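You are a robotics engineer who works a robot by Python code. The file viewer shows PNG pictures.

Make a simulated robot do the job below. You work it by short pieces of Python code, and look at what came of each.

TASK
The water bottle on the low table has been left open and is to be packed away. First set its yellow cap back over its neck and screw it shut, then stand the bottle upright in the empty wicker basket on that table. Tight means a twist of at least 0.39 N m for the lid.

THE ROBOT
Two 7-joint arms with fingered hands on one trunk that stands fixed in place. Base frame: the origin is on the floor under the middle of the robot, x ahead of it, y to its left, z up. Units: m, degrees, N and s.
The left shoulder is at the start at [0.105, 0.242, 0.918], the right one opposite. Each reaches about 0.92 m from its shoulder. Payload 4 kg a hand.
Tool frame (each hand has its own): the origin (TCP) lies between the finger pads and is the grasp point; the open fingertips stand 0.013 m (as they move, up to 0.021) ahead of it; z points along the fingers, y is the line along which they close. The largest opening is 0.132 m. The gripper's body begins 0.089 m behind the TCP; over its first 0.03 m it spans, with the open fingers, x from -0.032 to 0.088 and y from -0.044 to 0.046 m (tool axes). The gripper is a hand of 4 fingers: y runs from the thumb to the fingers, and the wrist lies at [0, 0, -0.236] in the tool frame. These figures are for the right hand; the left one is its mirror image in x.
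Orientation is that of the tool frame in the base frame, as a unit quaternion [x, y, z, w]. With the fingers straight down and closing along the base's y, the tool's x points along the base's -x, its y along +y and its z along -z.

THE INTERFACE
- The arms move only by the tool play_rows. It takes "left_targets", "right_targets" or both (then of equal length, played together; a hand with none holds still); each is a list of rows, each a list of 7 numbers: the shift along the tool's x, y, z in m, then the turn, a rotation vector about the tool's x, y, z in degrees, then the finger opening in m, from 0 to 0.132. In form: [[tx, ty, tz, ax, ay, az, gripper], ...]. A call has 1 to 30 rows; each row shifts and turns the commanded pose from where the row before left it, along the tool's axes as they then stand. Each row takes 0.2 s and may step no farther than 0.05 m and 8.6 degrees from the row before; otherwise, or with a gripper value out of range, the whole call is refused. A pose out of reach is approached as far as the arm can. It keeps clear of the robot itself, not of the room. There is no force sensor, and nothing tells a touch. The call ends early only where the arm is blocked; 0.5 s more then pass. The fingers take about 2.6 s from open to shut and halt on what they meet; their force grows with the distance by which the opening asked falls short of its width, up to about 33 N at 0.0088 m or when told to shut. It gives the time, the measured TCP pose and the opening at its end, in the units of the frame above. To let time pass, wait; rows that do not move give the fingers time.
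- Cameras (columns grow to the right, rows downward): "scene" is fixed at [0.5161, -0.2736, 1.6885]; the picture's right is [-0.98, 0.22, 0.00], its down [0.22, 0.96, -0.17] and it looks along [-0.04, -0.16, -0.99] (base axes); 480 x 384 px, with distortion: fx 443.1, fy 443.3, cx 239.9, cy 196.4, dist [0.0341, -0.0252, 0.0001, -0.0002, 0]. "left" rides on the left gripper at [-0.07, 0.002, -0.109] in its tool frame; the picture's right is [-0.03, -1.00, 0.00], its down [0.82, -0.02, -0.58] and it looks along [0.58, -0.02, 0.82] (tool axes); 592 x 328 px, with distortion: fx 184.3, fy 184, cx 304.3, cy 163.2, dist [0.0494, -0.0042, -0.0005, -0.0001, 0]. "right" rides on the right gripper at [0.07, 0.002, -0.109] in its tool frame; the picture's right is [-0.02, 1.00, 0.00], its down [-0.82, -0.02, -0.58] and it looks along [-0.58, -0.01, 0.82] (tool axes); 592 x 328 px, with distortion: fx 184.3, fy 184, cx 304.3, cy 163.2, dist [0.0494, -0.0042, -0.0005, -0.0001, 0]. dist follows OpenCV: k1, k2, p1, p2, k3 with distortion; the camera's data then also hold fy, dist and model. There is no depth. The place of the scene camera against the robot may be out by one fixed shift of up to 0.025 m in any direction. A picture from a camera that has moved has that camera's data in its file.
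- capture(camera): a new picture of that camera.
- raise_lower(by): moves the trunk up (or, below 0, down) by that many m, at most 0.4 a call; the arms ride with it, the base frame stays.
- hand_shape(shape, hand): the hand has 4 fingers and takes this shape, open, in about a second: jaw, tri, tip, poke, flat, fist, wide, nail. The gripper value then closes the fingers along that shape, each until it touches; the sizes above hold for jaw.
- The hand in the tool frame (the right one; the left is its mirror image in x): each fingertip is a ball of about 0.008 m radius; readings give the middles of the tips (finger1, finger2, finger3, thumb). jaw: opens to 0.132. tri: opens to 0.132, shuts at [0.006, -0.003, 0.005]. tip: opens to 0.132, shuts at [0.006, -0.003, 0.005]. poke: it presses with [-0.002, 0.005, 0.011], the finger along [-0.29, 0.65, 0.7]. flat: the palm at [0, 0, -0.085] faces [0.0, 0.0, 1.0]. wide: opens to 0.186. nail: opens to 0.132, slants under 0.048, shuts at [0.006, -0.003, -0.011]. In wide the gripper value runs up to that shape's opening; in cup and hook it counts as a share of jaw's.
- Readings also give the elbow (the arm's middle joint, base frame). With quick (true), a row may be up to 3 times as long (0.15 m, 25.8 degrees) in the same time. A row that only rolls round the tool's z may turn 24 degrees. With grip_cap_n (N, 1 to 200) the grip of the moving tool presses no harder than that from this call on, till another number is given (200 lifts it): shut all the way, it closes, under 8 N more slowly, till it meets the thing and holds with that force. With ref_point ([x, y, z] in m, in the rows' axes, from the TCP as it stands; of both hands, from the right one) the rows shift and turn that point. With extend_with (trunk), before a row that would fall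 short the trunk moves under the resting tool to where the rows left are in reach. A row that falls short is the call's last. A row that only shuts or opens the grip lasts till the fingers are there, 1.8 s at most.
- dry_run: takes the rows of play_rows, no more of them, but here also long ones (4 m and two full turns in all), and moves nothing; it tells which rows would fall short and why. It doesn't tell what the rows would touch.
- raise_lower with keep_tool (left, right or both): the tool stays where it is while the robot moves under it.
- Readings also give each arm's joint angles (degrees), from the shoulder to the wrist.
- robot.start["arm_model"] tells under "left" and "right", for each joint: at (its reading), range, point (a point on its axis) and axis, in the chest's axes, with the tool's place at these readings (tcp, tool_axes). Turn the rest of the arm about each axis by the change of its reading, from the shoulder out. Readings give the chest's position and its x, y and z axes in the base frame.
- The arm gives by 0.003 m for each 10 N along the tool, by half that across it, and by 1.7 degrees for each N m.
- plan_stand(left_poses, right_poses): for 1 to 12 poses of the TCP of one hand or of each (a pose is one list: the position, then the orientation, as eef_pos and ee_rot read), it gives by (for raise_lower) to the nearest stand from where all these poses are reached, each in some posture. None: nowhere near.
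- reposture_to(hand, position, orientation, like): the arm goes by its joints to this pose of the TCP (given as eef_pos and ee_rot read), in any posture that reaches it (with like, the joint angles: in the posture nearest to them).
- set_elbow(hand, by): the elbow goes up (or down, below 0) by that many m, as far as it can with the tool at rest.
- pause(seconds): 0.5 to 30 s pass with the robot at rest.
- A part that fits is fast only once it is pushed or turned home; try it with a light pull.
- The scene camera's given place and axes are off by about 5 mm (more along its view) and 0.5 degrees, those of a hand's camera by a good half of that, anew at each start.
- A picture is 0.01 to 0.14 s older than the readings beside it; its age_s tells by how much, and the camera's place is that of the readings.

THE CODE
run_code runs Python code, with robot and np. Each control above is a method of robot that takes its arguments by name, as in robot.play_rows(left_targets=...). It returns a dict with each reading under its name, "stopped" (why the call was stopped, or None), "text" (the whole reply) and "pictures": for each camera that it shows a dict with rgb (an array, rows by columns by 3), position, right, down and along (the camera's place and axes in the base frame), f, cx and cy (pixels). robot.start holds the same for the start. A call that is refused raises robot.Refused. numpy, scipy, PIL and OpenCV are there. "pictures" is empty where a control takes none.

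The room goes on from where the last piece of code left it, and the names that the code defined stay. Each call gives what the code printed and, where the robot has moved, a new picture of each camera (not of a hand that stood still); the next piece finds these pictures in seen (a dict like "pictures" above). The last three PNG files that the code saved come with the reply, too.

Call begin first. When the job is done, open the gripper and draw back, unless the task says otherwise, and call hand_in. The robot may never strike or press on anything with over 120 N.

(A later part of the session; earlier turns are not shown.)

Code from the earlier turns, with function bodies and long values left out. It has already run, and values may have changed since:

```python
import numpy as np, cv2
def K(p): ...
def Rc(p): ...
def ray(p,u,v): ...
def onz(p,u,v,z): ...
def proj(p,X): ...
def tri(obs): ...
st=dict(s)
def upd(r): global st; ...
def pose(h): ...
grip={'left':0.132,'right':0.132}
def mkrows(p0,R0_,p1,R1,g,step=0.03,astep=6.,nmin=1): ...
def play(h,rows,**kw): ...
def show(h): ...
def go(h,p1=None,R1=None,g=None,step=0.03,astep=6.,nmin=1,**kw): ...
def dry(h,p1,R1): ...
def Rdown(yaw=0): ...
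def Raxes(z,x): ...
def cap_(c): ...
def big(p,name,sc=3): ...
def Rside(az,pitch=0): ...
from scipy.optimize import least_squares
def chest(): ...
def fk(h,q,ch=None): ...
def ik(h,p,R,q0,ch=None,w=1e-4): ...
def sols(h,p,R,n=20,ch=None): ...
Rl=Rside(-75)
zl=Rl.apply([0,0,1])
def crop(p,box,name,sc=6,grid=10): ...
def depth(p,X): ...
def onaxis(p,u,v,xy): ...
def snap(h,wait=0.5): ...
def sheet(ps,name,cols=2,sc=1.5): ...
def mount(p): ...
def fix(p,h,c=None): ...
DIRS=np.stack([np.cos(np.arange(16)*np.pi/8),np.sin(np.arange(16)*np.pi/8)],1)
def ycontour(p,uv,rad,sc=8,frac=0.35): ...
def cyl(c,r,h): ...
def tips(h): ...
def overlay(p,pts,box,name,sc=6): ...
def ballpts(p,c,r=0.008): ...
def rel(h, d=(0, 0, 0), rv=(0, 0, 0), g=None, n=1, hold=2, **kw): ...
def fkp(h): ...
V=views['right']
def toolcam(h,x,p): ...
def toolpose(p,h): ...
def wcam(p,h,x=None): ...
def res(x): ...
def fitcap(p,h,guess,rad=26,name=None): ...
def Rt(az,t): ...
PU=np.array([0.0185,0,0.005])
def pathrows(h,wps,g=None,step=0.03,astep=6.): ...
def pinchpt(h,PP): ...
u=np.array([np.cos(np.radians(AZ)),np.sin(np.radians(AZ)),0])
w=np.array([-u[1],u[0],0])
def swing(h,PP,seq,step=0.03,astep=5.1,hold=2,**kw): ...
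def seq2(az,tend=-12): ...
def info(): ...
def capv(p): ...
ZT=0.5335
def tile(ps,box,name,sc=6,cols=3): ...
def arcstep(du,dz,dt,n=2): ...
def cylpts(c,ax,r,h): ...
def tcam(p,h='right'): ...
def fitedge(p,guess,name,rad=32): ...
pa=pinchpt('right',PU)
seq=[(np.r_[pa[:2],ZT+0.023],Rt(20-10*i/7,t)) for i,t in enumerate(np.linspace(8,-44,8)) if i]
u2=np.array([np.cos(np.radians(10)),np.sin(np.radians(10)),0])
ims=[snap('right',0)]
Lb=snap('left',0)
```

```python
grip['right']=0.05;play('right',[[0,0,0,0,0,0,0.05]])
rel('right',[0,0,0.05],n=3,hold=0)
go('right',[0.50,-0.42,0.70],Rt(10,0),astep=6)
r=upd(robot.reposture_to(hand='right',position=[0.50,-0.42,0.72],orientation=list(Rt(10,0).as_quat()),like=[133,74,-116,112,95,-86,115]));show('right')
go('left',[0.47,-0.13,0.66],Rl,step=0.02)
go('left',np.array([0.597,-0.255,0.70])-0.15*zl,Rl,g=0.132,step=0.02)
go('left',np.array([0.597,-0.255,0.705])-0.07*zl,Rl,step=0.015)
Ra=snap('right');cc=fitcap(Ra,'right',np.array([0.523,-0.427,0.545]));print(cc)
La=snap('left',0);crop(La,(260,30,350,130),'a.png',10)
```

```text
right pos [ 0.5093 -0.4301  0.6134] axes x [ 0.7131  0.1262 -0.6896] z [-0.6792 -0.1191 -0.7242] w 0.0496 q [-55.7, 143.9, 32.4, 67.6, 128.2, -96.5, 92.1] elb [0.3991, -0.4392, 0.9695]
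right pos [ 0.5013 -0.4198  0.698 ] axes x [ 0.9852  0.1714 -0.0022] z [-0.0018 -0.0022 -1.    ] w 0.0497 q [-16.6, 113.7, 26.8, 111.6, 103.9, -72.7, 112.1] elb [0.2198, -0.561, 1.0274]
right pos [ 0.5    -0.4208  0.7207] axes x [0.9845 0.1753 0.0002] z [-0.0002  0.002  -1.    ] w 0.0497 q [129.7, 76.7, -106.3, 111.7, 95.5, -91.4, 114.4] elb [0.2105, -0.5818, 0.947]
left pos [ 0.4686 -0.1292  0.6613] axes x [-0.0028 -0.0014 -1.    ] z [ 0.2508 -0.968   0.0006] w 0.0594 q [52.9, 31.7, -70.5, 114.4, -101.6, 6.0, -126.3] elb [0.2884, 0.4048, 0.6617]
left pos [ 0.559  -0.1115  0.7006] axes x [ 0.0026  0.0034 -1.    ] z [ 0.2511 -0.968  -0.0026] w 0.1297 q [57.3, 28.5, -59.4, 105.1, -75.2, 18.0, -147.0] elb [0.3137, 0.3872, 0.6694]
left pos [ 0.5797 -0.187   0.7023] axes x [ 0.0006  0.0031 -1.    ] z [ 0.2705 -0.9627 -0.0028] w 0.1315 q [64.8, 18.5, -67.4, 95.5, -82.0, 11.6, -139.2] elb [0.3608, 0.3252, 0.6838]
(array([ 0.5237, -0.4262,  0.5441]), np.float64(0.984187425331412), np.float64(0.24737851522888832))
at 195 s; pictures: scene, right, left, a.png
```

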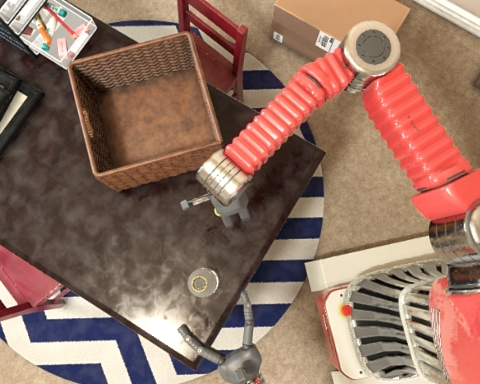

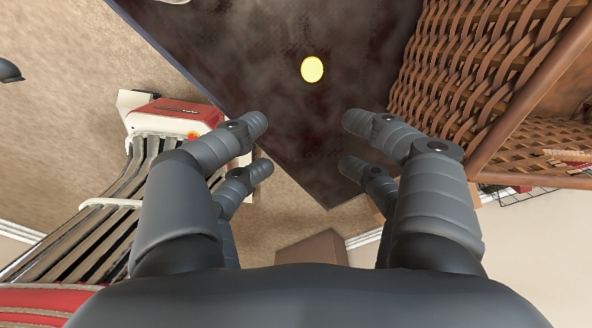

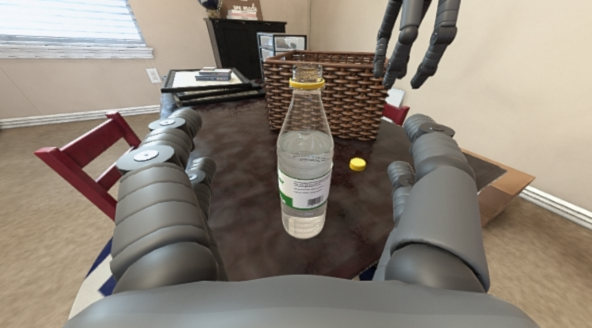

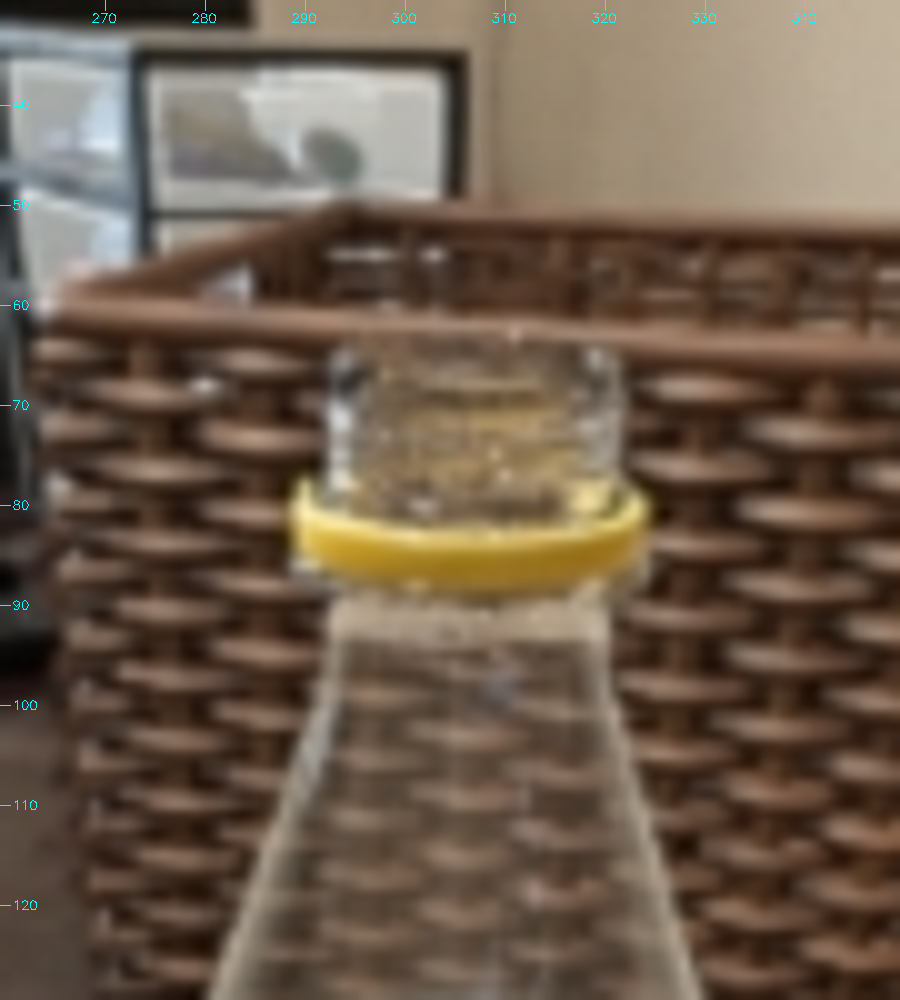

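```python
N=np.array([0.596,-0.256,0.79])
go('right',[0.52,-0.41,0.81],Rdown(-100),g=0.04,astep=8)
nv=[]
for yaw in(-70,20,105):
    R=Rdown(yaw)
    if yaw==-70: swing('right',PU,[(N+[0,0,0.01],R)],astep=8,step=0.02,hold=0)
    swing('right',PU,[(N,Rdown(y)) for y in np.linspace(prev if yaw!=-70 else -70,yaw,13)[1 if yaw!=-70 else 12:]],astep=8,hold=3);prev=yaw
    nv.append(snap('right',0.5))
La=snap('left',0);crop(La,(250,0,370,110),'b.png',8)
tile(nv,(265,60,345,150),'a.png',7,3)
```

```text
right pos [ 0.5192 -0.4094  0.8095] axes x [ 0.1733  0.9849 -0.0013] z [ 0.0013 -0.0015 -1.    ] w 0.0408 q [135.5, 70.6, -100.2, 104.8, 101.9, -101.5, 44.6] elb [0.2412, -0.5659, 0.976]
right pos [ 0.6011 -0.2745  0.808 ] axes x [-0.3454  0.9385 -0.0039] z [-0.0006 -0.0044 -1.    ] w 0.0408 q [130.5, 47.2, -99.2, 92.7, 104.4, -95.8, 24.8] elb [0.355, -0.4817, 1.0074]
pinch [ 0.5947 -0.2572  0.8029] [[0.0175, 0.0279, 0.0046], [-0.0185, 0.0272, 0.0049], [-0.0167, -0.0281, 0.0049], [0.0182, -0.0286, 0.0055]] 8
right pos [ 0.6033 -0.2733  0.7925] axes x [-0.336   0.9419  0.0072] z [-0.0026  0.0067 -1.    ] w 0.0408 q [129.1, 47.7, -99.3, 93.3, 103.6, -94.3, 25.4] elb [0.3555, -0.4864, 0.9992]
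pinch [ 0.5971 -0.2558  0.7876] [[0.0175, 0.0279, 0.0046], [-0.0185, 0.0272, 0.0049], [-0.0167, -0.0281, 0.0049], [0.0182, -0.0286, 0.0055]] 4
right pos [ 0.6132 -0.2498  0.794 ] axes x [-0.938  -0.3466 -0.0036] z [ 0.0043 -0.0013 -1.    ] w 0.0408 q [125.9, 44.3, -94.2, 91.6, 101.6, -96.5, -62.7] elb [0.3686, -0.4661, 0.9878]
pinch [ 0.5959 -0.2562  0.7889] [[0.0175, 0.0279, 0.0046], [-0.0185, 0.0272, 0.0049], [-0.0167, -0.0281, 0.0049], [0.0182, -0.0286, 0.0055]] 15
right pos [ 0.5909 -0.2378  0.7948] axes x [ 0.2607 -0.9654  0.0024] z [-0.0024 -0.0032 -1.    ] w 0.0408 q [122.2, 45.3, -88.9, 96.6, 100.0, -99.2, -142.9] elb [0.3675, -0.4714, 0.976]
pinch [ 0.5957 -0.2557  0.7898] [[0.0175, 0.0279, 0.0046], [-0.0185, 0.0272, 0.0049], [-0.0167, -0.0281, 0.0049], [0.0182, -0.0286, 0.0055]] 15
at 208 s; pictures: scene, right, b.png, a.png
```

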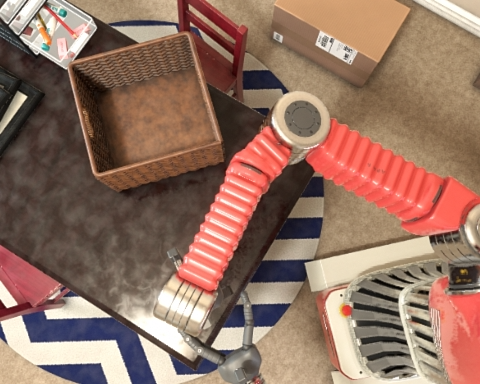

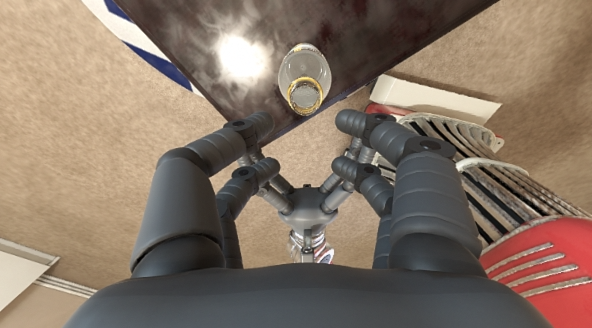

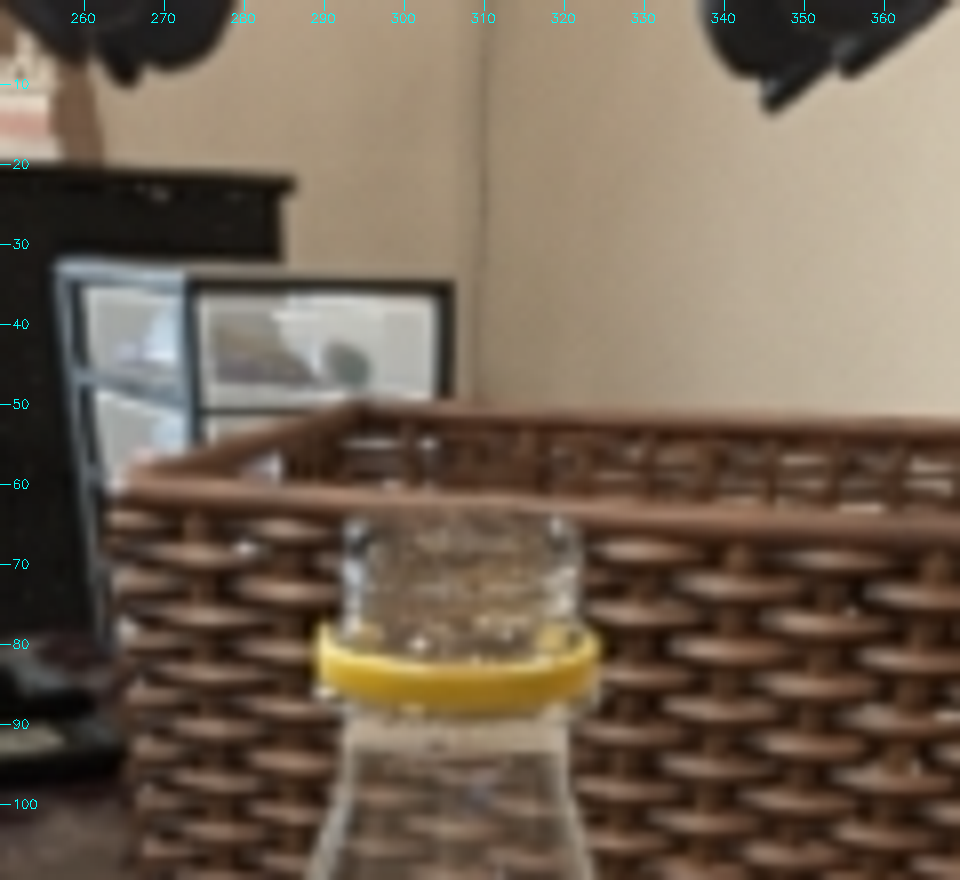

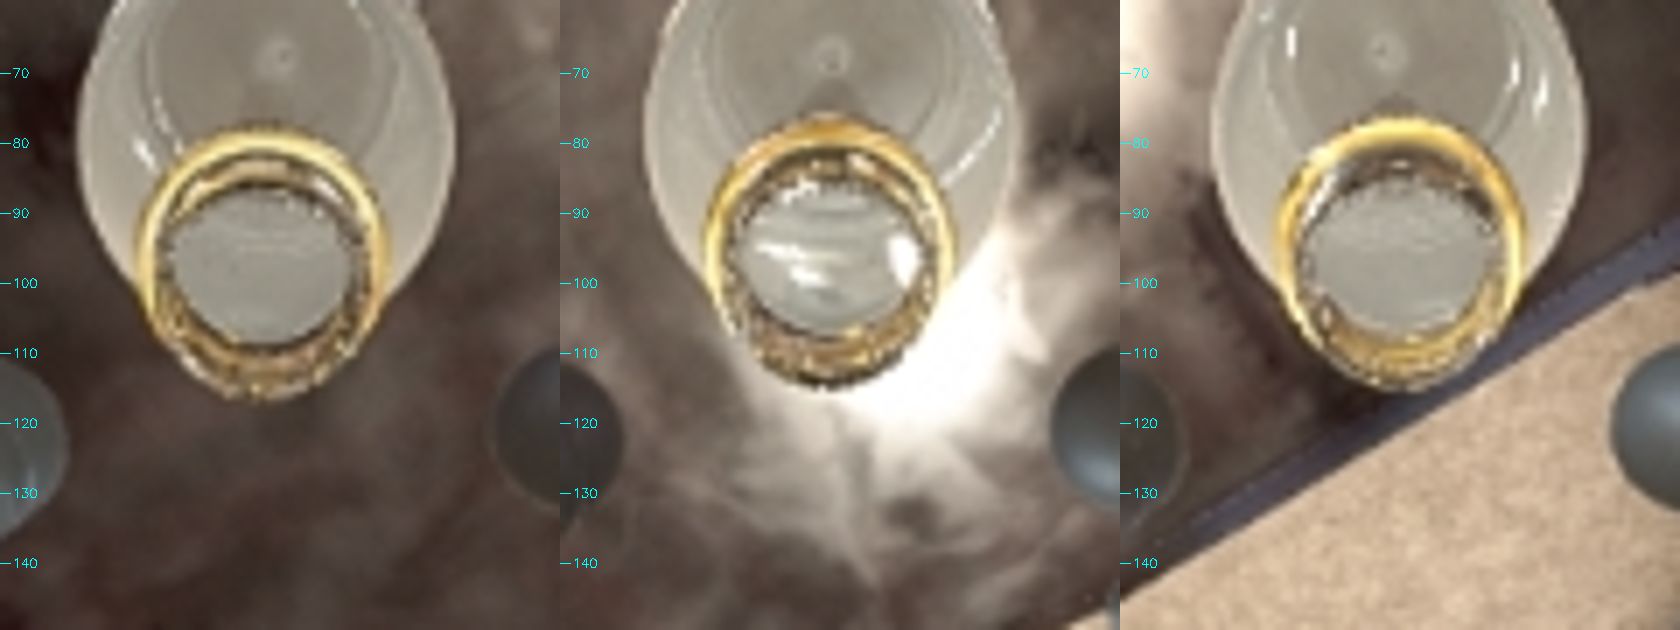

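```python
man=[(nv[0],283.8,320.2,77.4),(nv[1],284.8,321.2,75.9),(nv[2],286.6,322.5,76.2)]
ex=[]
for i in(0,2,3,4):
    p=V[i];uv=proj(wcam(p,'right'),[0.596,-0.256,0.732])[0];c=ycontour(p,uv,20);ex.append((p,c[:,0].min(),c[:,0].max(),c[:,1].min()))
def res(x):
    o=[]
    for p,a,b,c in man+ex:
        uv=proj(wcam(p,'right'),cyl(x[:3],x[3],0.004));o+=[uv[:,0].min()-a,uv[:,0].max()-b,uv[:,1].min()-c]
    return np.array(o)
o=least_squares(res,[0.596,-0.256,0.733,0.016],x_scale=0.001,loss='soft_l1');print(o.x,o.fun.reshape(-1,3).round(1))
RING=o.x[:3]
q=wcam(La,'left');print('left-cam pred ring',proj(q,RING),'tips',proj(q,tips('right')))
print(onaxis(q,306.6,79.7,RING),onaxis(q,307,65,RING))
```

```text
[ 0.5958 -0.2568  0.7362  0.0163] [[-0.2  0.2  0.5]
 [ 0.2  0.6  0.3]
 [-0.8 -0.1 -1.3]
 [-0.4 -0.1 -0.5]
 [ 0.9 -0.6  0.2]
 [ 0.4  0.3  1.2]
 [ 0.7 -0.1 -0.7]]
left-cam pred ring [[310.104   82.3041]] tips [[351.9666   1.328 ]
 [363.0055  -5.7052]
 [265.3486  -7.4754]
 [273.482    1.3279]]
[ 0.599  -0.256   0.7383] [ 0.599  -0.256   0.7499]
at 208 s; pictures: none, as the robot has not moved
```

```python
Ry=Rdown(105)
C=np.array([0.5237,-0.4262,ZT])
swing('right',PU,[(N+[0,0,0.02],Ry),(np.r_[C[:2],0.80],Ry),(C+[0,0,0.06],Ry)],step=0.025,hold=2)
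swing('right',PU,[(C+[0,0,0.016],Ry)],step=0.012,hold=4)
Ra=snap('right',0)
def fitflat(p,guess,name,zc=None,rad=38):
    q=tcam(p);P,R=toolpose(p,'right');c0=R.inv().apply(guess-P)
    c=ycontour(p,proj(q,c0)[0],rad);sup=(c@DIRS.T).max(0)
    def pts(x):
        ax=R.inv().apply([0,0,1]);return np.vstack([cylpts(x[:3]-ax*0.001,ax,0.0157,0.0105),cylpts(x[:3],ax,0.0142,0.0125)])
    f=lambda x:np.r_[(proj(q,pts(x))@DIRS.T).max(0)+0.5-sup,((P+R.apply(x[:3]))[2]-guess[2])/0.0005]
    oo=least_squares(f,c0,x_scale=.001,loss='soft_l1')
    uv=proj(q,c0)[0].astype(int);overlay(q,pts(oo.x),(uv[0]-60,uv[1]-40,uv[0]+60,uv[1]+40),name,8)
    print('tool',oo.x[:3],'world',P+R.apply(oo.x[:3]),np.abs(oo.fun).max());return P+R.apply(oo.x[:3]),oo.x
cw,x=fitflat(Ra,C+[0,0,0.00625],'a.png')
```

```text
right pos [ 0.5195 -0.409   0.5989] axes x [ 0.258  -0.9661  0.0012] z [-0.0012 -0.0016 -1.    ] w 0.0408 q [105.6, 72.5, -98.4, 107.8, 84.9, -78.8, -159.1] elb [0.2414, -0.5701, 0.903]
pinch [ 0.5243 -0.4269  0.5939] [[0.0175, 0.0279, 0.0046], [-0.0179, 0.0281, 0.0051], [-0.0167, -0.0281, 0.0049], [0.0182, -0.0286, 0.0055]] 20
right pos [ 0.5195 -0.4065  0.5556] axes x [ 0.258  -0.9661  0.0012] z [-0.0012 -0.0016 -1.    ] w 0.0408 q [103.0, 70.6, -102.3, 105.5, 82.6, -72.9, -158.7] elb [0.2502, -0.5649, 0.897]
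pinch [ 0.5243 -0.4244  0.5506] [[0.0175, 0.0279, 0.0046], [-0.0179, 0.0281, 0.0051], [-0.0167, -0.0281, 0.0049], [0.0182, -0.0286, 0.0055]] 8
tool [0.0192 0.0017 0.0157] world [ 0.5229 -0.426   0.5399] 0.41509945852288865
at 215 s; pictures: scene, right, a.png
```

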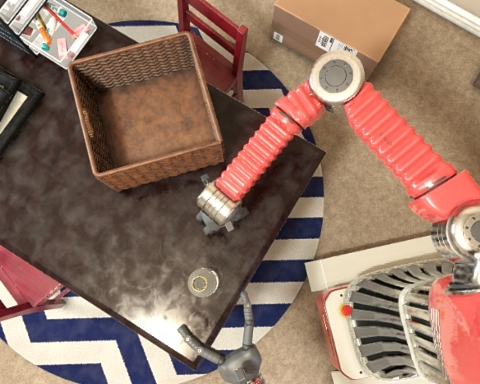

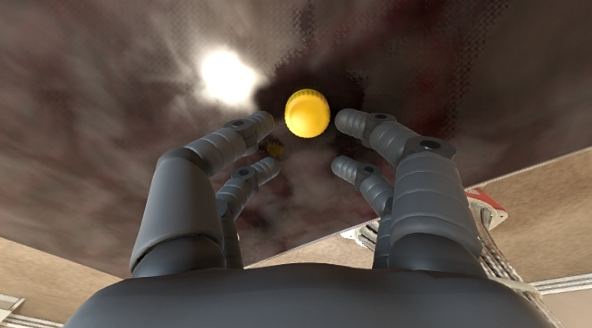

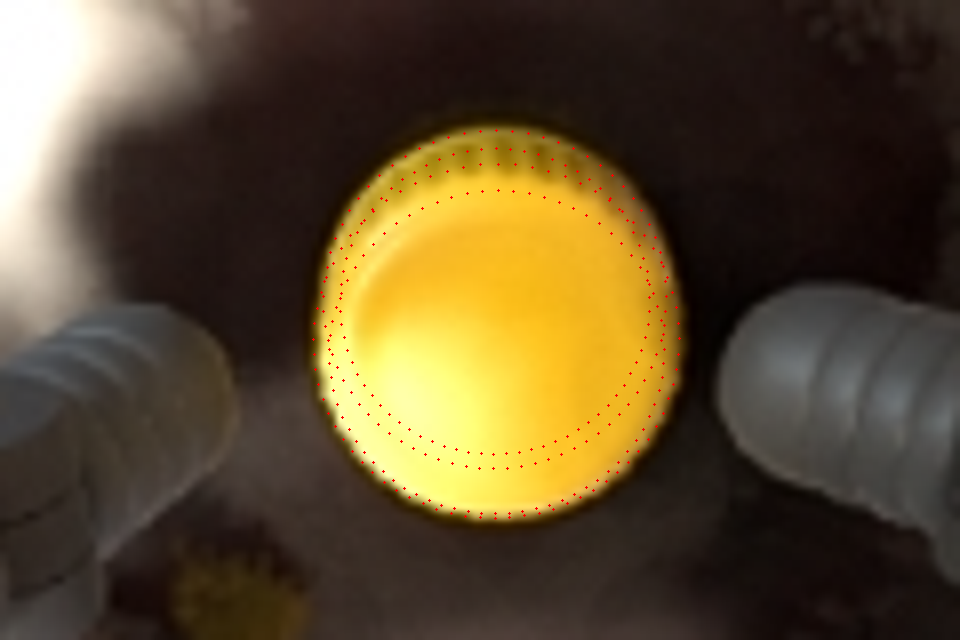

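```python
P,R=pose('right')
d=R.apply([x[0]-0.0182,x[1]+0.0002,0]);print(d)
rel('right',d+[0,0,-0.005],n=2,hold=3);print(pinchpt('right',PU),fkp('right')[0])
def capv(p,uv=(305,118),rad=40):
    c=ycontour(p,uv,rad);return c.min(0).round(2),c.max(0).round(2)
for i in range(4):
    rel('right',[0,0,-0.001],hold=3);Ra=snap('right',0);print(pinchpt('right',PU),fkp('right')[0],capv(Ra))
cw,x=fitflat(Ra,C+[0,0,0.00625],'a.png')
```

```text
[-0.0015 -0.0015  0.    ]
right pos [ 0.5179 -0.4073  0.5494] axes x [ 0.258  -0.9661  0.0012] z [-0.0012 -0.0016 -1.    ] w 0.0408 q [102.5, 70.6, -102.4, 105.5, 82.2, -72.3, -158.6] elb [0.2515, -0.5675, 0.889]
[ 0.5227 -0.4252  0.5444] [ 0.5175 -0.4075  0.5524]
right pos [ 0.5182 -0.4079  0.5487] axes x [ 0.258  -0.9661  0.0012] z [-0.0012 -0.0016 -1.    ] w 0.0408 q [102.3, 70.6, -102.4, 105.5, 82.1, -72.1, -158.6] elb [0.2498, -0.5662, 0.8915]
[ 0.523  -0.4258  0.5437] [ 0.5172 -0.4073  0.551 ] (array([279.56,  90.69]), array([327.69, 142.19]))
right pos [ 0.5193 -0.4081  0.5478] axes x [ 0.258  -0.9661  0.0016] z [ 0.0016 -0.0012 -1.    ] w 0.0408 q [102.3, 70.7, -102.4, 105.3, 82.1, -72.0, -158.7] elb [0.2471, -0.567, 0.8889]
[ 0.5241 -0.426   0.5428] [ 0.5177 -0.4092  0.5509] (array([279.69,  92.06]), array([327.94, 143.56]))
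right pos [ 0.5194 -0.4083  0.5476] axes x [ 0.258  -0.9661  0.    ] z [ 0.  0. -1.] w 0.0408 q [102.2, 70.6, -102.3, 105.1, 82.3, -71.9, -158.9] elb [0.2491, -0.5659, 0.8928]
[ 0.5242 -0.4262  0.5426] [ 0.5183 -0.4084  0.5509] (array([279.81,  92.44]), array([327.94, 143.81]))
right pos [ 0.5196 -0.4082  0.5476] axes x [ 0.258  -0.9661  0.0012] z [-0.0012 -0.0016 -1.    ] w 0.0405 q [102.1, 70.6, -102.3, 105.2, 82.1, -72.0, -158.7] elb [0.2491, -0.5659, 0.8928]
[ 0.5244 -0.4261  0.5426] [ 0.5175 -0.4086  0.5503] (array([280.06,  92.19]), array([328.31, 143.81]))
tool [ 0.0185 -0.      0.0085] world [ 0.5242 -0.4257  0.5398] 0.3726632611170544
at 220 s; pictures: scene, right, left, a.png
```

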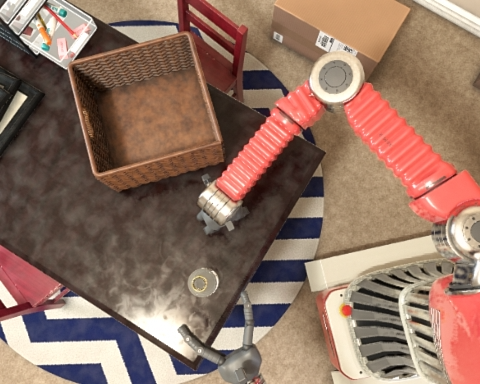

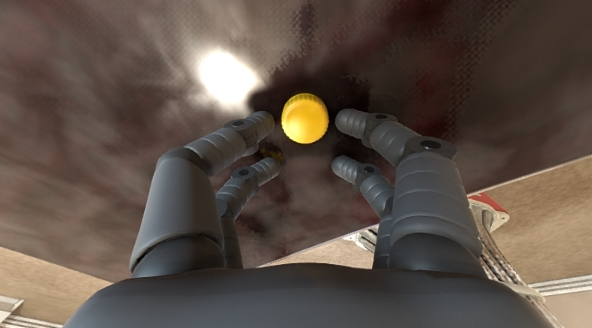

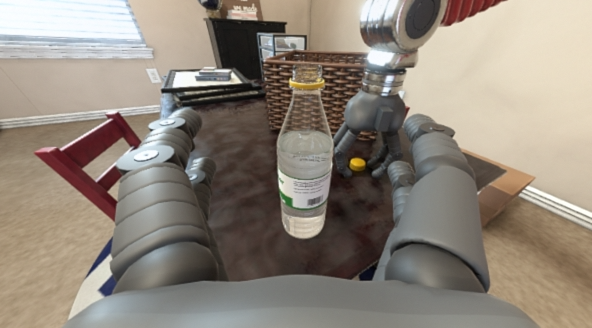

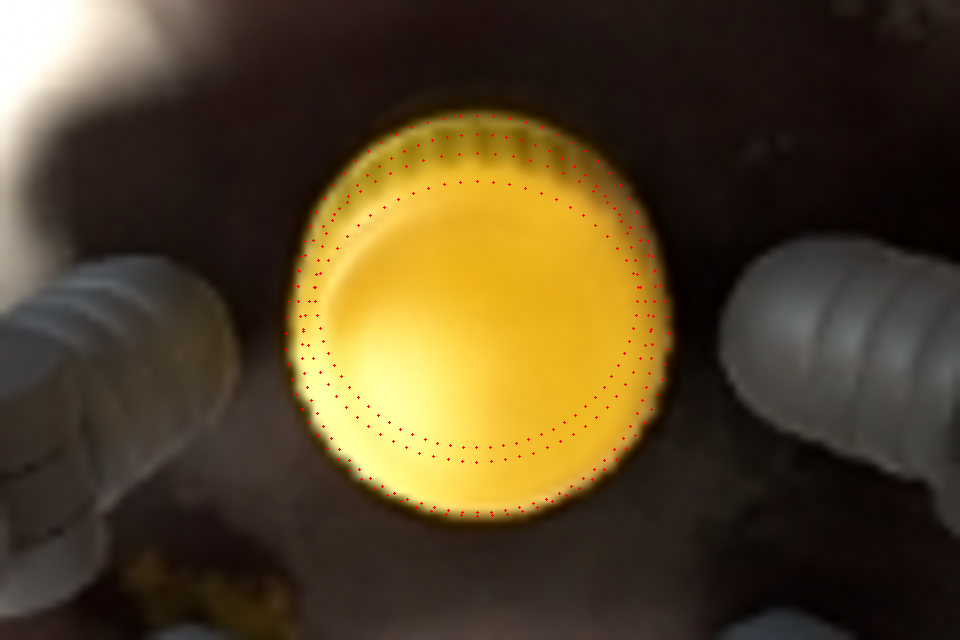

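```python
rel('right',[0,0,0.002],hold=2)
for g in(0.034,0.0275):
    grip['right']=g;play('right',[[0,0,0,0,0,0,g]],grip_cap_n=4)
ims=[snap('right',0)];print(capv(ims[-1]),st['right_fingertips'])
rel('right',[0,0,0.006],n=2,hold=1)
for i in range(3):
    ims.append(snap('right',4 if i else 0));print(capv(ims[-1]),st['right_fingertips'])
tile(ims,(260,85,350,150),'a.png',7,2)
```

```text
right pos [ 0.5198 -0.4081  0.5481] axes x [ 0.258  -0.9661  0.    ] z [ 0.  0. -1.] w 0.0398 q [102.2, 70.6, -102.2, 105.2, 82.2, -72.0, -158.8] elb [0.2491, -0.5659, 0.8928]
(array([279.81,  92.19]), array([327.56, 144.19])) [[0.0181, 0.0225, 0.0042], [-0.0175, 0.0159, 0.003], [-0.0176, -0.0158, 0.0026], [0.0185, -0.0219, 0.0048]]
right pos [ 0.5184 -0.408   0.5534] axes x [ 0.2607 -0.9654  0.0016] z [ 0.0016 -0.0012 -1.    ] w 0.0277 q [102.6, 70.9, -101.9, 105.8, 82.3, -72.8, -158.7] elb [0.2449, -0.566, 0.8918]
(array([279.31,  91.94]), array([326.94, 143.81])) [[0.0177, 0.022, 0.0048], [-0.0176, 0.0183, 0.0042], [-0.0182, -0.0178, 0.0034], [0.0185, -0.0219, 0.0048]]
(array([279.44,  91.94]), array([326.94, 143.44])) [[0.0177, 0.022, 0.0048], [-0.0179, 0.0195, 0.0052], [-0.0185, -0.0188, 0.0049], [0.0185, -0.0223, 0.006]]
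(array([279.44,  91.94]), array([326.94, 143.44])) [[0.0177, 0.022, 0.0048], [-0.0179, 0.0195, 0.0052], [-0.0185, -0.0188, 0.0049], [0.0185, -0.0223, 0.006]]
at 232 s; pictures: scene, right, left, a.png
```

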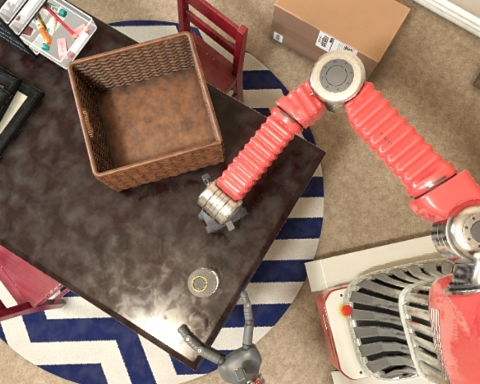

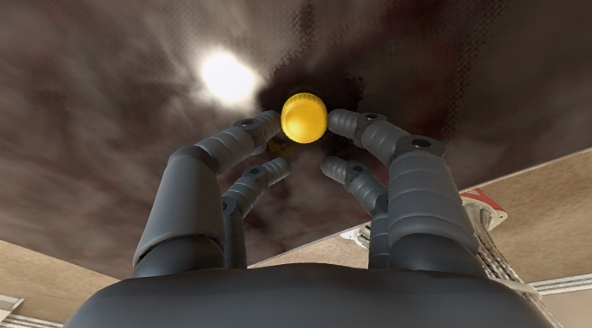

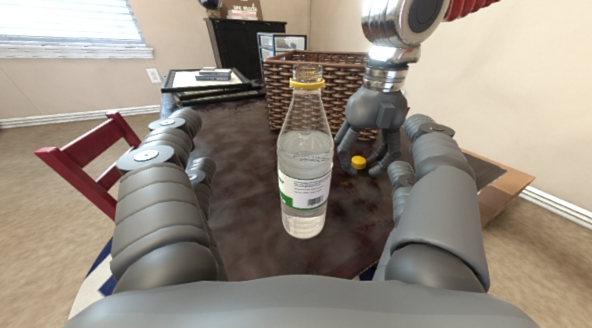

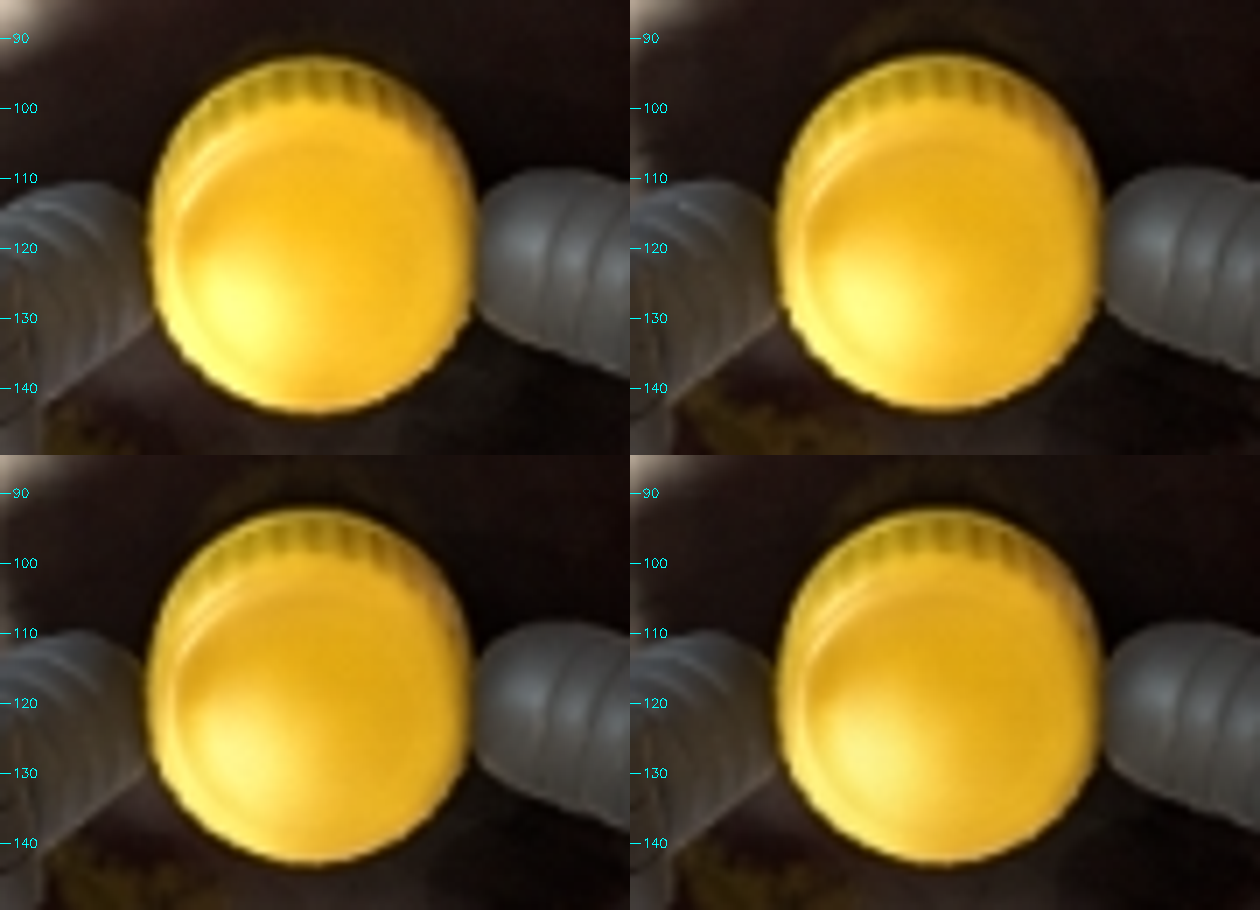

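```python
CP=np.array([0.0185,-0.0004,0.0147])  # middle of the cap's rim in the tool frame
def smooth(h,d,vmax=0.012,hold=2,**kw):
    d=np.array(d,float);L=np.linalg.norm(d);n=int(max(2,np.ceil(L/vmax*1.5)))
    s_=np.linspace(0,1,n+1);s_=3*s_**2-2*s_**3;P,R=pose(h);dt=R.inv().apply(d)
    rows=[[*map(float,dt*k),0,0,0,grip[h]] for k in np.diff(s_)]+[[0,0,0,0,0,0,grip[h]]]*hold
    r=play(h,rows,**kw);show(h);return r
c=pinchpt('right',CP)
smooth('right',[0.01,0.02,0.765-c[2]],0.014,1)
Ra=snap('right',0);print(capv(Ra),st['right_fingertips'],pinchpt('right',CP))
a,b=capv(Ra)
if abs(a[1]-91.9)<1.5 and abs(b[1]-143.5)<1.5:
    smooth('right',np.r_[RING[:2],0.763]-pinchpt('right',CP),0.012,3)
    Ra=snap('right',0);print(capv(Ra),pinchpt('right',CP))
La=snap('left',0);crop(La,(260,10,360,100),'b.png',10);crop(Ra,(260,70,350,150),'a.png',8)
```

```text
right pos [ 0.5266 -0.3902  0.7809] axes x [ 0.258  -0.9661  0.0012] z [-0.0012 -0.0016 -1.    ] w 0.0268 q [122.9, 69.3, -89.7, 106.6, 98.2, -100.9, -156.8] elb [0.257, -0.5611, 0.9515]
(array([279.44,  91.44]), array([326.69, 143.44])) [[0.0177, 0.022, 0.0048], [-0.0179, 0.0195, 0.0052], [-0.0185, -0.0188, 0.0049], [0.0185, -0.0223, 0.006]] [ 0.5317 -0.408   0.7662]
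right pos [ 0.5911 -0.2364  0.7782] axes x [ 0.258  -0.9661  0.0012] z [-0.0012 -0.0016 -1.    ] w 0.0268 q [122.2, 45.8, -91.2, 97.7, 99.6, -96.6, -142.6] elb [0.367, -0.4739, 0.9748]
(array([279.56,  79.06]), array([326.81, 143.81])) [ 0.5962 -0.2542  0.7635]
at 242 s; pictures: scene, right, b.png, a.png
```

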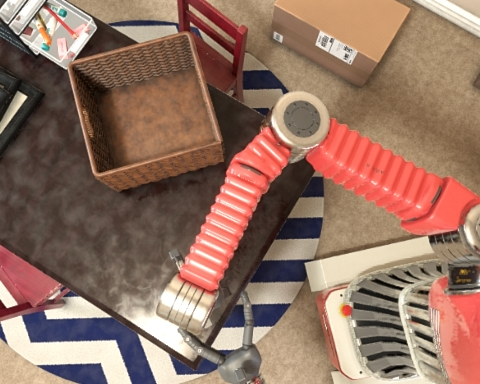

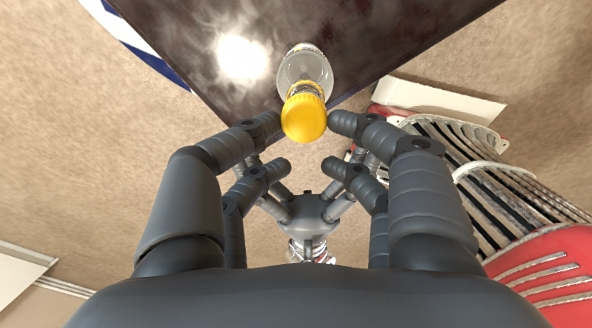

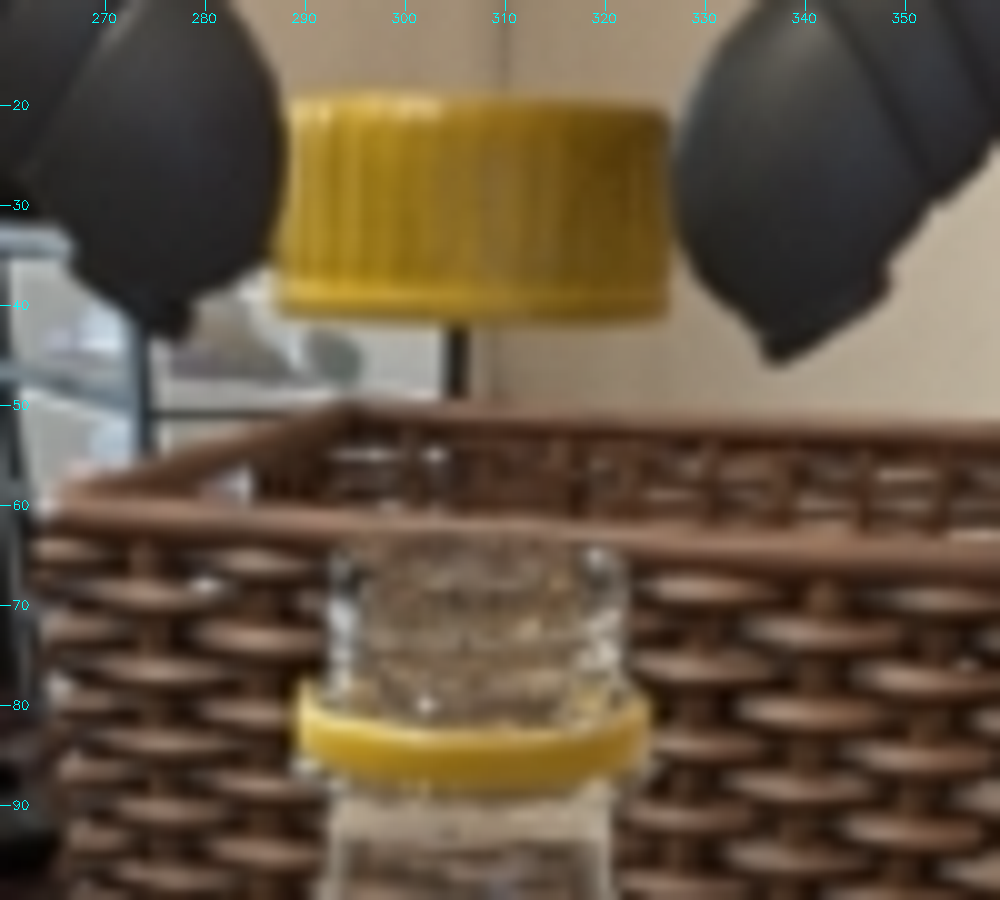

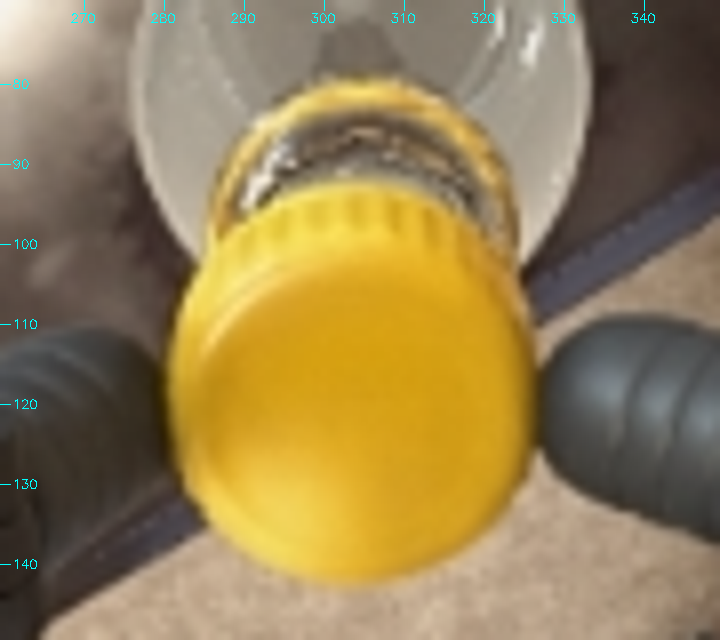

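```python
q=wcam(La,'left');za=onaxis(q,306.6,40.9,RING)[2];zb=onaxis(q,306.8,79.7,RING)[2];print(za,zb,za-zb)
def ringtool(p,dz,a,b,c):
    qq=tcam(p)
    def f(x):
        cc=np.r_[x[:2],CP[2]+dz+0.002];uv=proj(qq,cylpts(cc,[0,0,1],0.0161,0.004));return [uv[:,0].min()-a,uv[:,0].max()-b,uv[:,1].min()-c]
    oo=least_squares(f,[0.018,0],x_scale=.001);return oo.x,oo.fun
print(ringtool(Ra,za-zb,285.4,324.3,78.9))
# the cap in the same model
qq=tcam(Ra);uv=proj(qq,cylpts(CP-[0,0,0.005],[0,0,1],0.0157,0.010));print(uv.min(0),uv.max(0))
```

```text
0.7669176558276702 0.7383643347401389 0.02855332108753139
(array([0.02  , 0.0007]), array([-0.1204,  0.1205,  0.0137]))
[279.7576  92.9554] [327.3466 142.7081]
at 242 s; pictures: none, as the robot has not moved
```

```python
def trel(h,t=(0,0,0),rv=(0,0,0),n=1,hold=2,**kw):
    rows=[[*map(float,np.array(t)/n),*map(float,np.array(rv)/n),grip[h]]]*n+[[0,0,0,0,0,0,grip[h]]]*hold
    r=play(h,rows,**kw);show(h);return r
trel('right',[0.0013,0.0012,0.014],n=5,hold=3)
Ra=snap('right',0);La=snap('left',0);crop(La,(270,25,350,100),'b.png',11);crop(Ra,(260,70,350,150),'a.png',8)
```

```text
right pos [ 0.5906 -0.24    0.7627] axes x [ 0.258  -0.9661  0.0012] z [-0.0012 -0.0016 -1.    ] w 0.0268 q [120.8, 46.5, -91.5, 98.6, 98.5, -95.4, -142.5] elb [0.3675, -0.4765, 0.9683]
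at 244 s; pictures: scene, right, b.png, a.png
```

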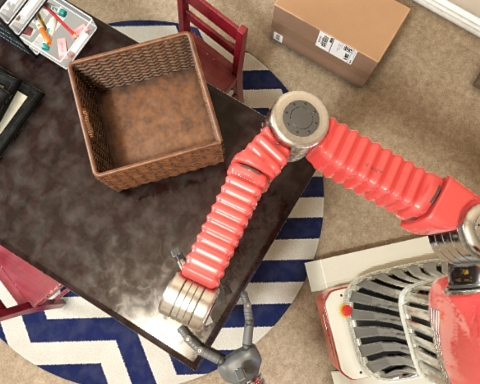

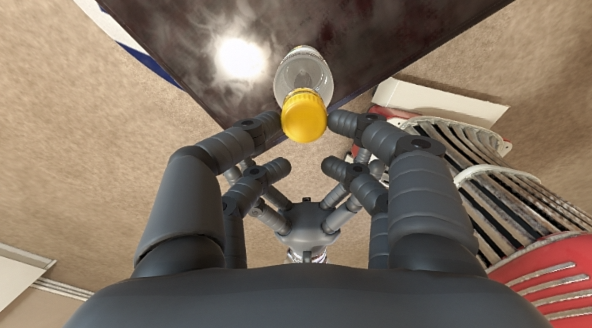

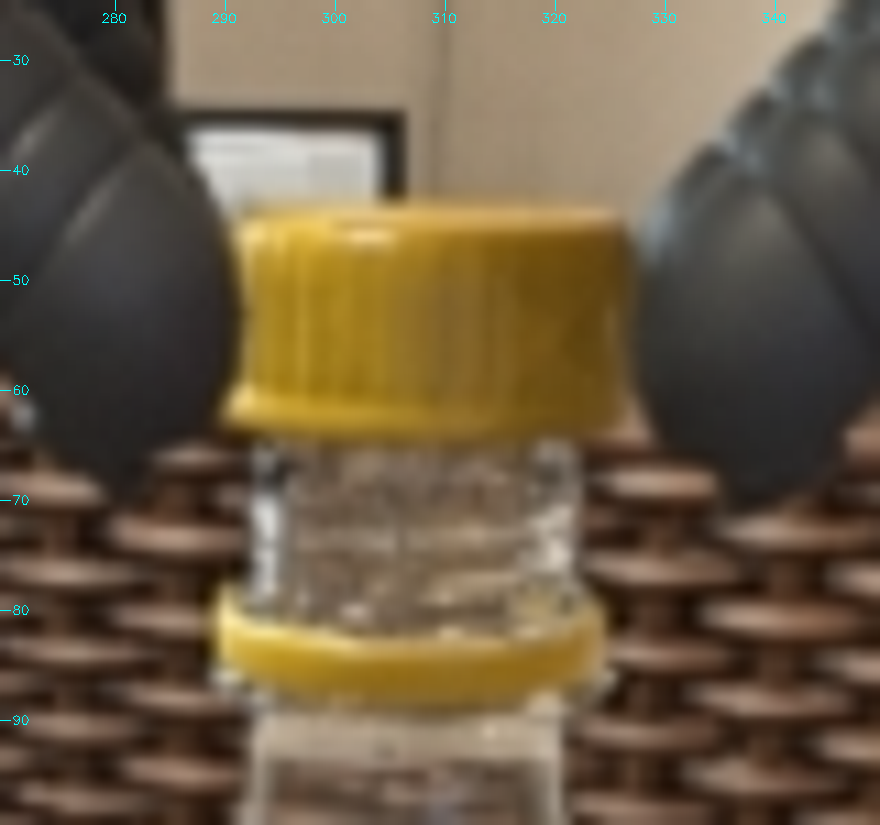

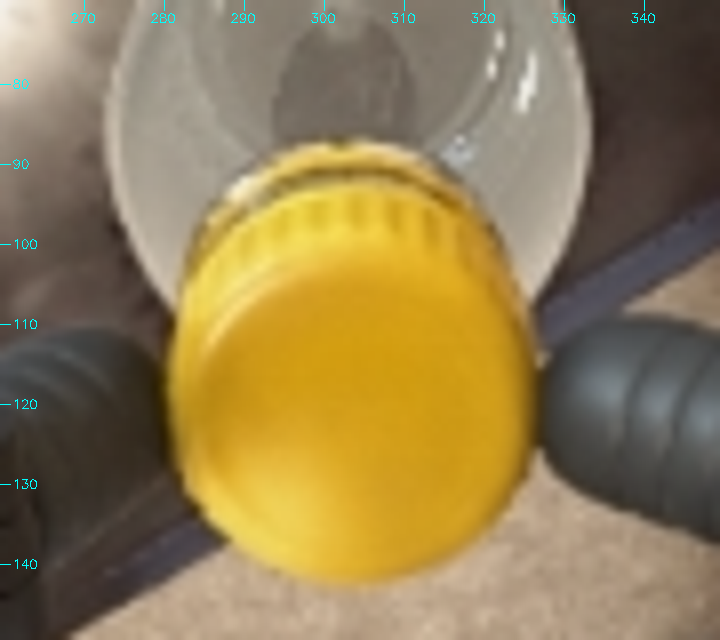

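```python
q=wcam(La,'left');za=onaxis(q,308,62.0,RING)[2];zb=onaxis(q,306.8,79.7,RING)[2];print(za-zb)
qq=tcam(Ra)
for xx in(0.0175,0.0185,0.0195):
    print(xx,proj(qq,cylpts(np.r_[xx,0,CP[2]+za-zb+0.002],[0,0,1],0.0161,0.004))[:,1].min())
```

```text
0.013883368095593984
0.0175 87.05209684285141
0.0185 85.58907452440891
0.0195 84.11212024519105
at 244 s; pictures: none, as the robot has not moved
```

```python
Rs=[];Ls=[]
def look():
    Rs.append(snap('right',0));Ls.append(snap('left',0))
trel('right',[-0.0009,-0.0004,0.001],hold=3);look()
trel('right',[0,0,0.003],n=2,hold=3);look()
tile(Rs,(270,75,340,150),'a.png',8,2);tile(Ls,(275,35,345,100),'b.png',10,2)
```

```text
right pos [ 0.5906 -0.2388  0.762 ] axes x [ 0.2607 -0.9654  0.0012] z [-0.0012 -0.0016 -1.    ] w 0.0268 q [120.7, 46.4, -91.5, 98.7, 98.4, -95.3, -142.4] elb [0.3687, -0.4761, 0.9658]
right pos [ 0.5892 -0.2382  0.7603] axes x [ 0.258  -0.9661  0.0012] z [-0.0012 -0.0016 -1.    ] w 0.0268 q [120.5, 46.4, -91.5, 98.9, 98.2, -95.1, -142.2] elb [0.3686, -0.4787, 0.9678]
at 246 s; pictures: scene, right, a.png, b.png
```

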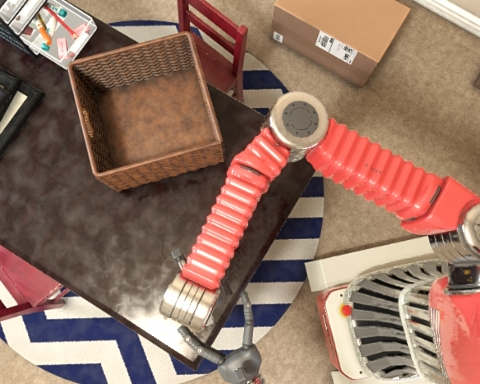

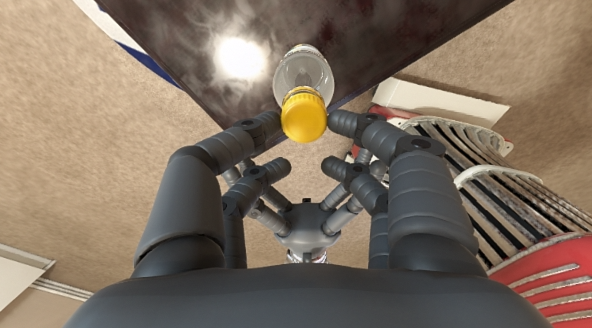

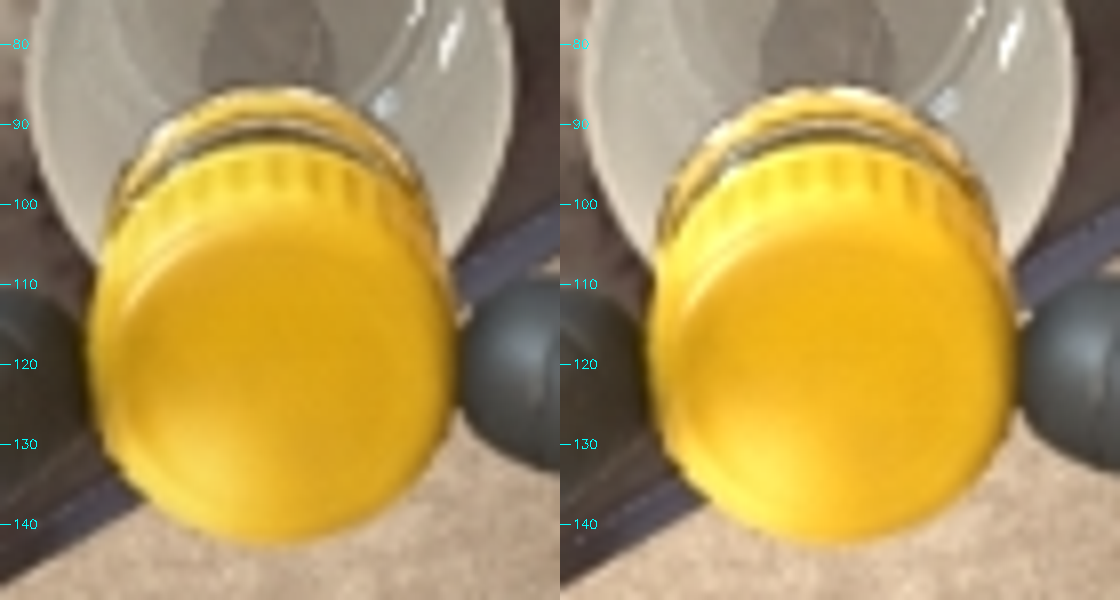

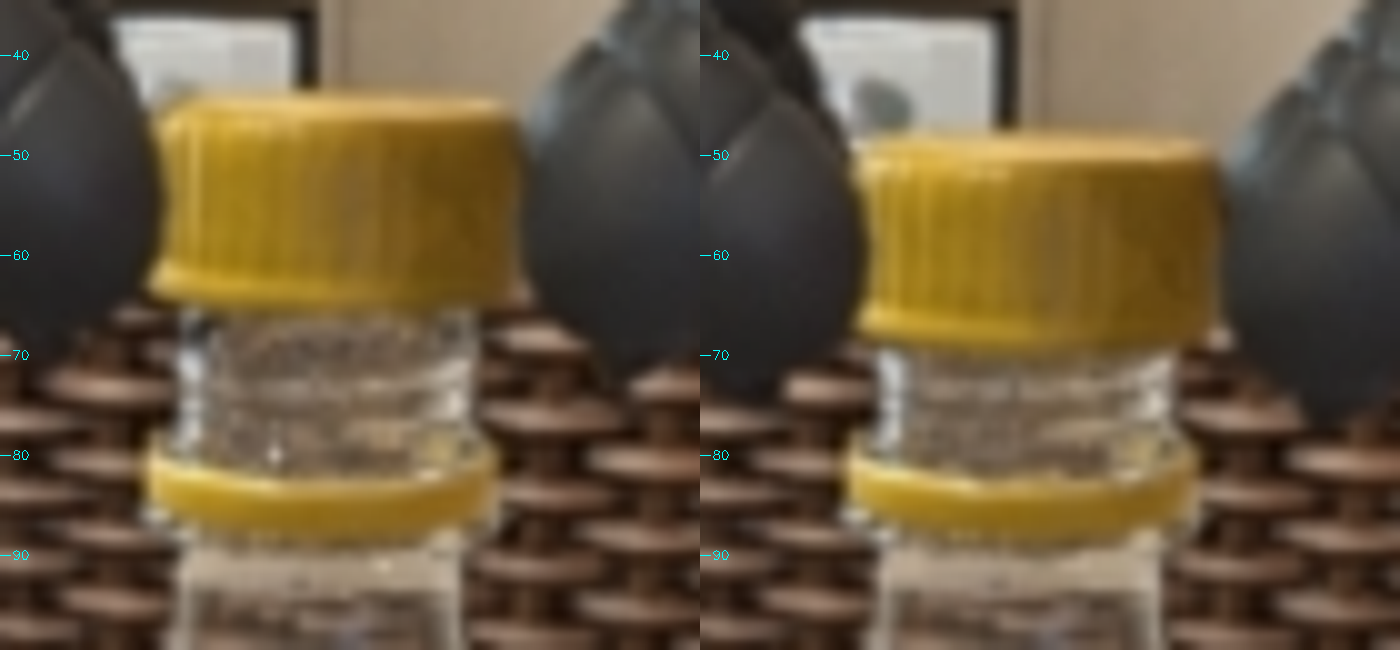

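```python
Rs=[];Ls=[]
trel('right',[0.0005,-0.0009,0.0005],hold=3);look()
trel('right',[0,0,0.002],n=2,hold=3);look()
trel('right',[0,0,0.002],n=2,hold=3);look()
tile(Rs,(270,75,340,150),'a.png',7,3);tile(Ls,(275,35,345,100),'b.png',8,3)
```

```text
right pos [ 0.5905 -0.2364  0.7595] axes x [ 0.258  -0.9661  0.0012] z [-0.0012 -0.0016 -1.    ] w 0.0268 q [120.4, 46.3, -91.5, 98.6, 98.1, -95.0, -142.4] elb [0.3657, -0.4806, 0.9615]
right pos [ 0.5915 -0.2377  0.758 ] axes x [ 0.258  -0.9661  0.0012] z [-0.0012 -0.0016 -1.    ] w 0.0268 q [120.2, 46.3, -91.6, 98.5, 98.0, -94.9, -142.5] elb [0.3683, -0.4779, 0.9639]
right pos [ 0.592  -0.2383  0.7543] axes x [ 0.258  -0.9661  0.0012] z [-0.0012 -0.0016 -1.    ] w 0.0263 q [119.9, 46.4, -91.6, 98.8, 97.8, -94.7, -142.4] elb [0.3672, -0.479, 0.9605]
at 249 s; pictures: scene, right, a.png, b.png
```

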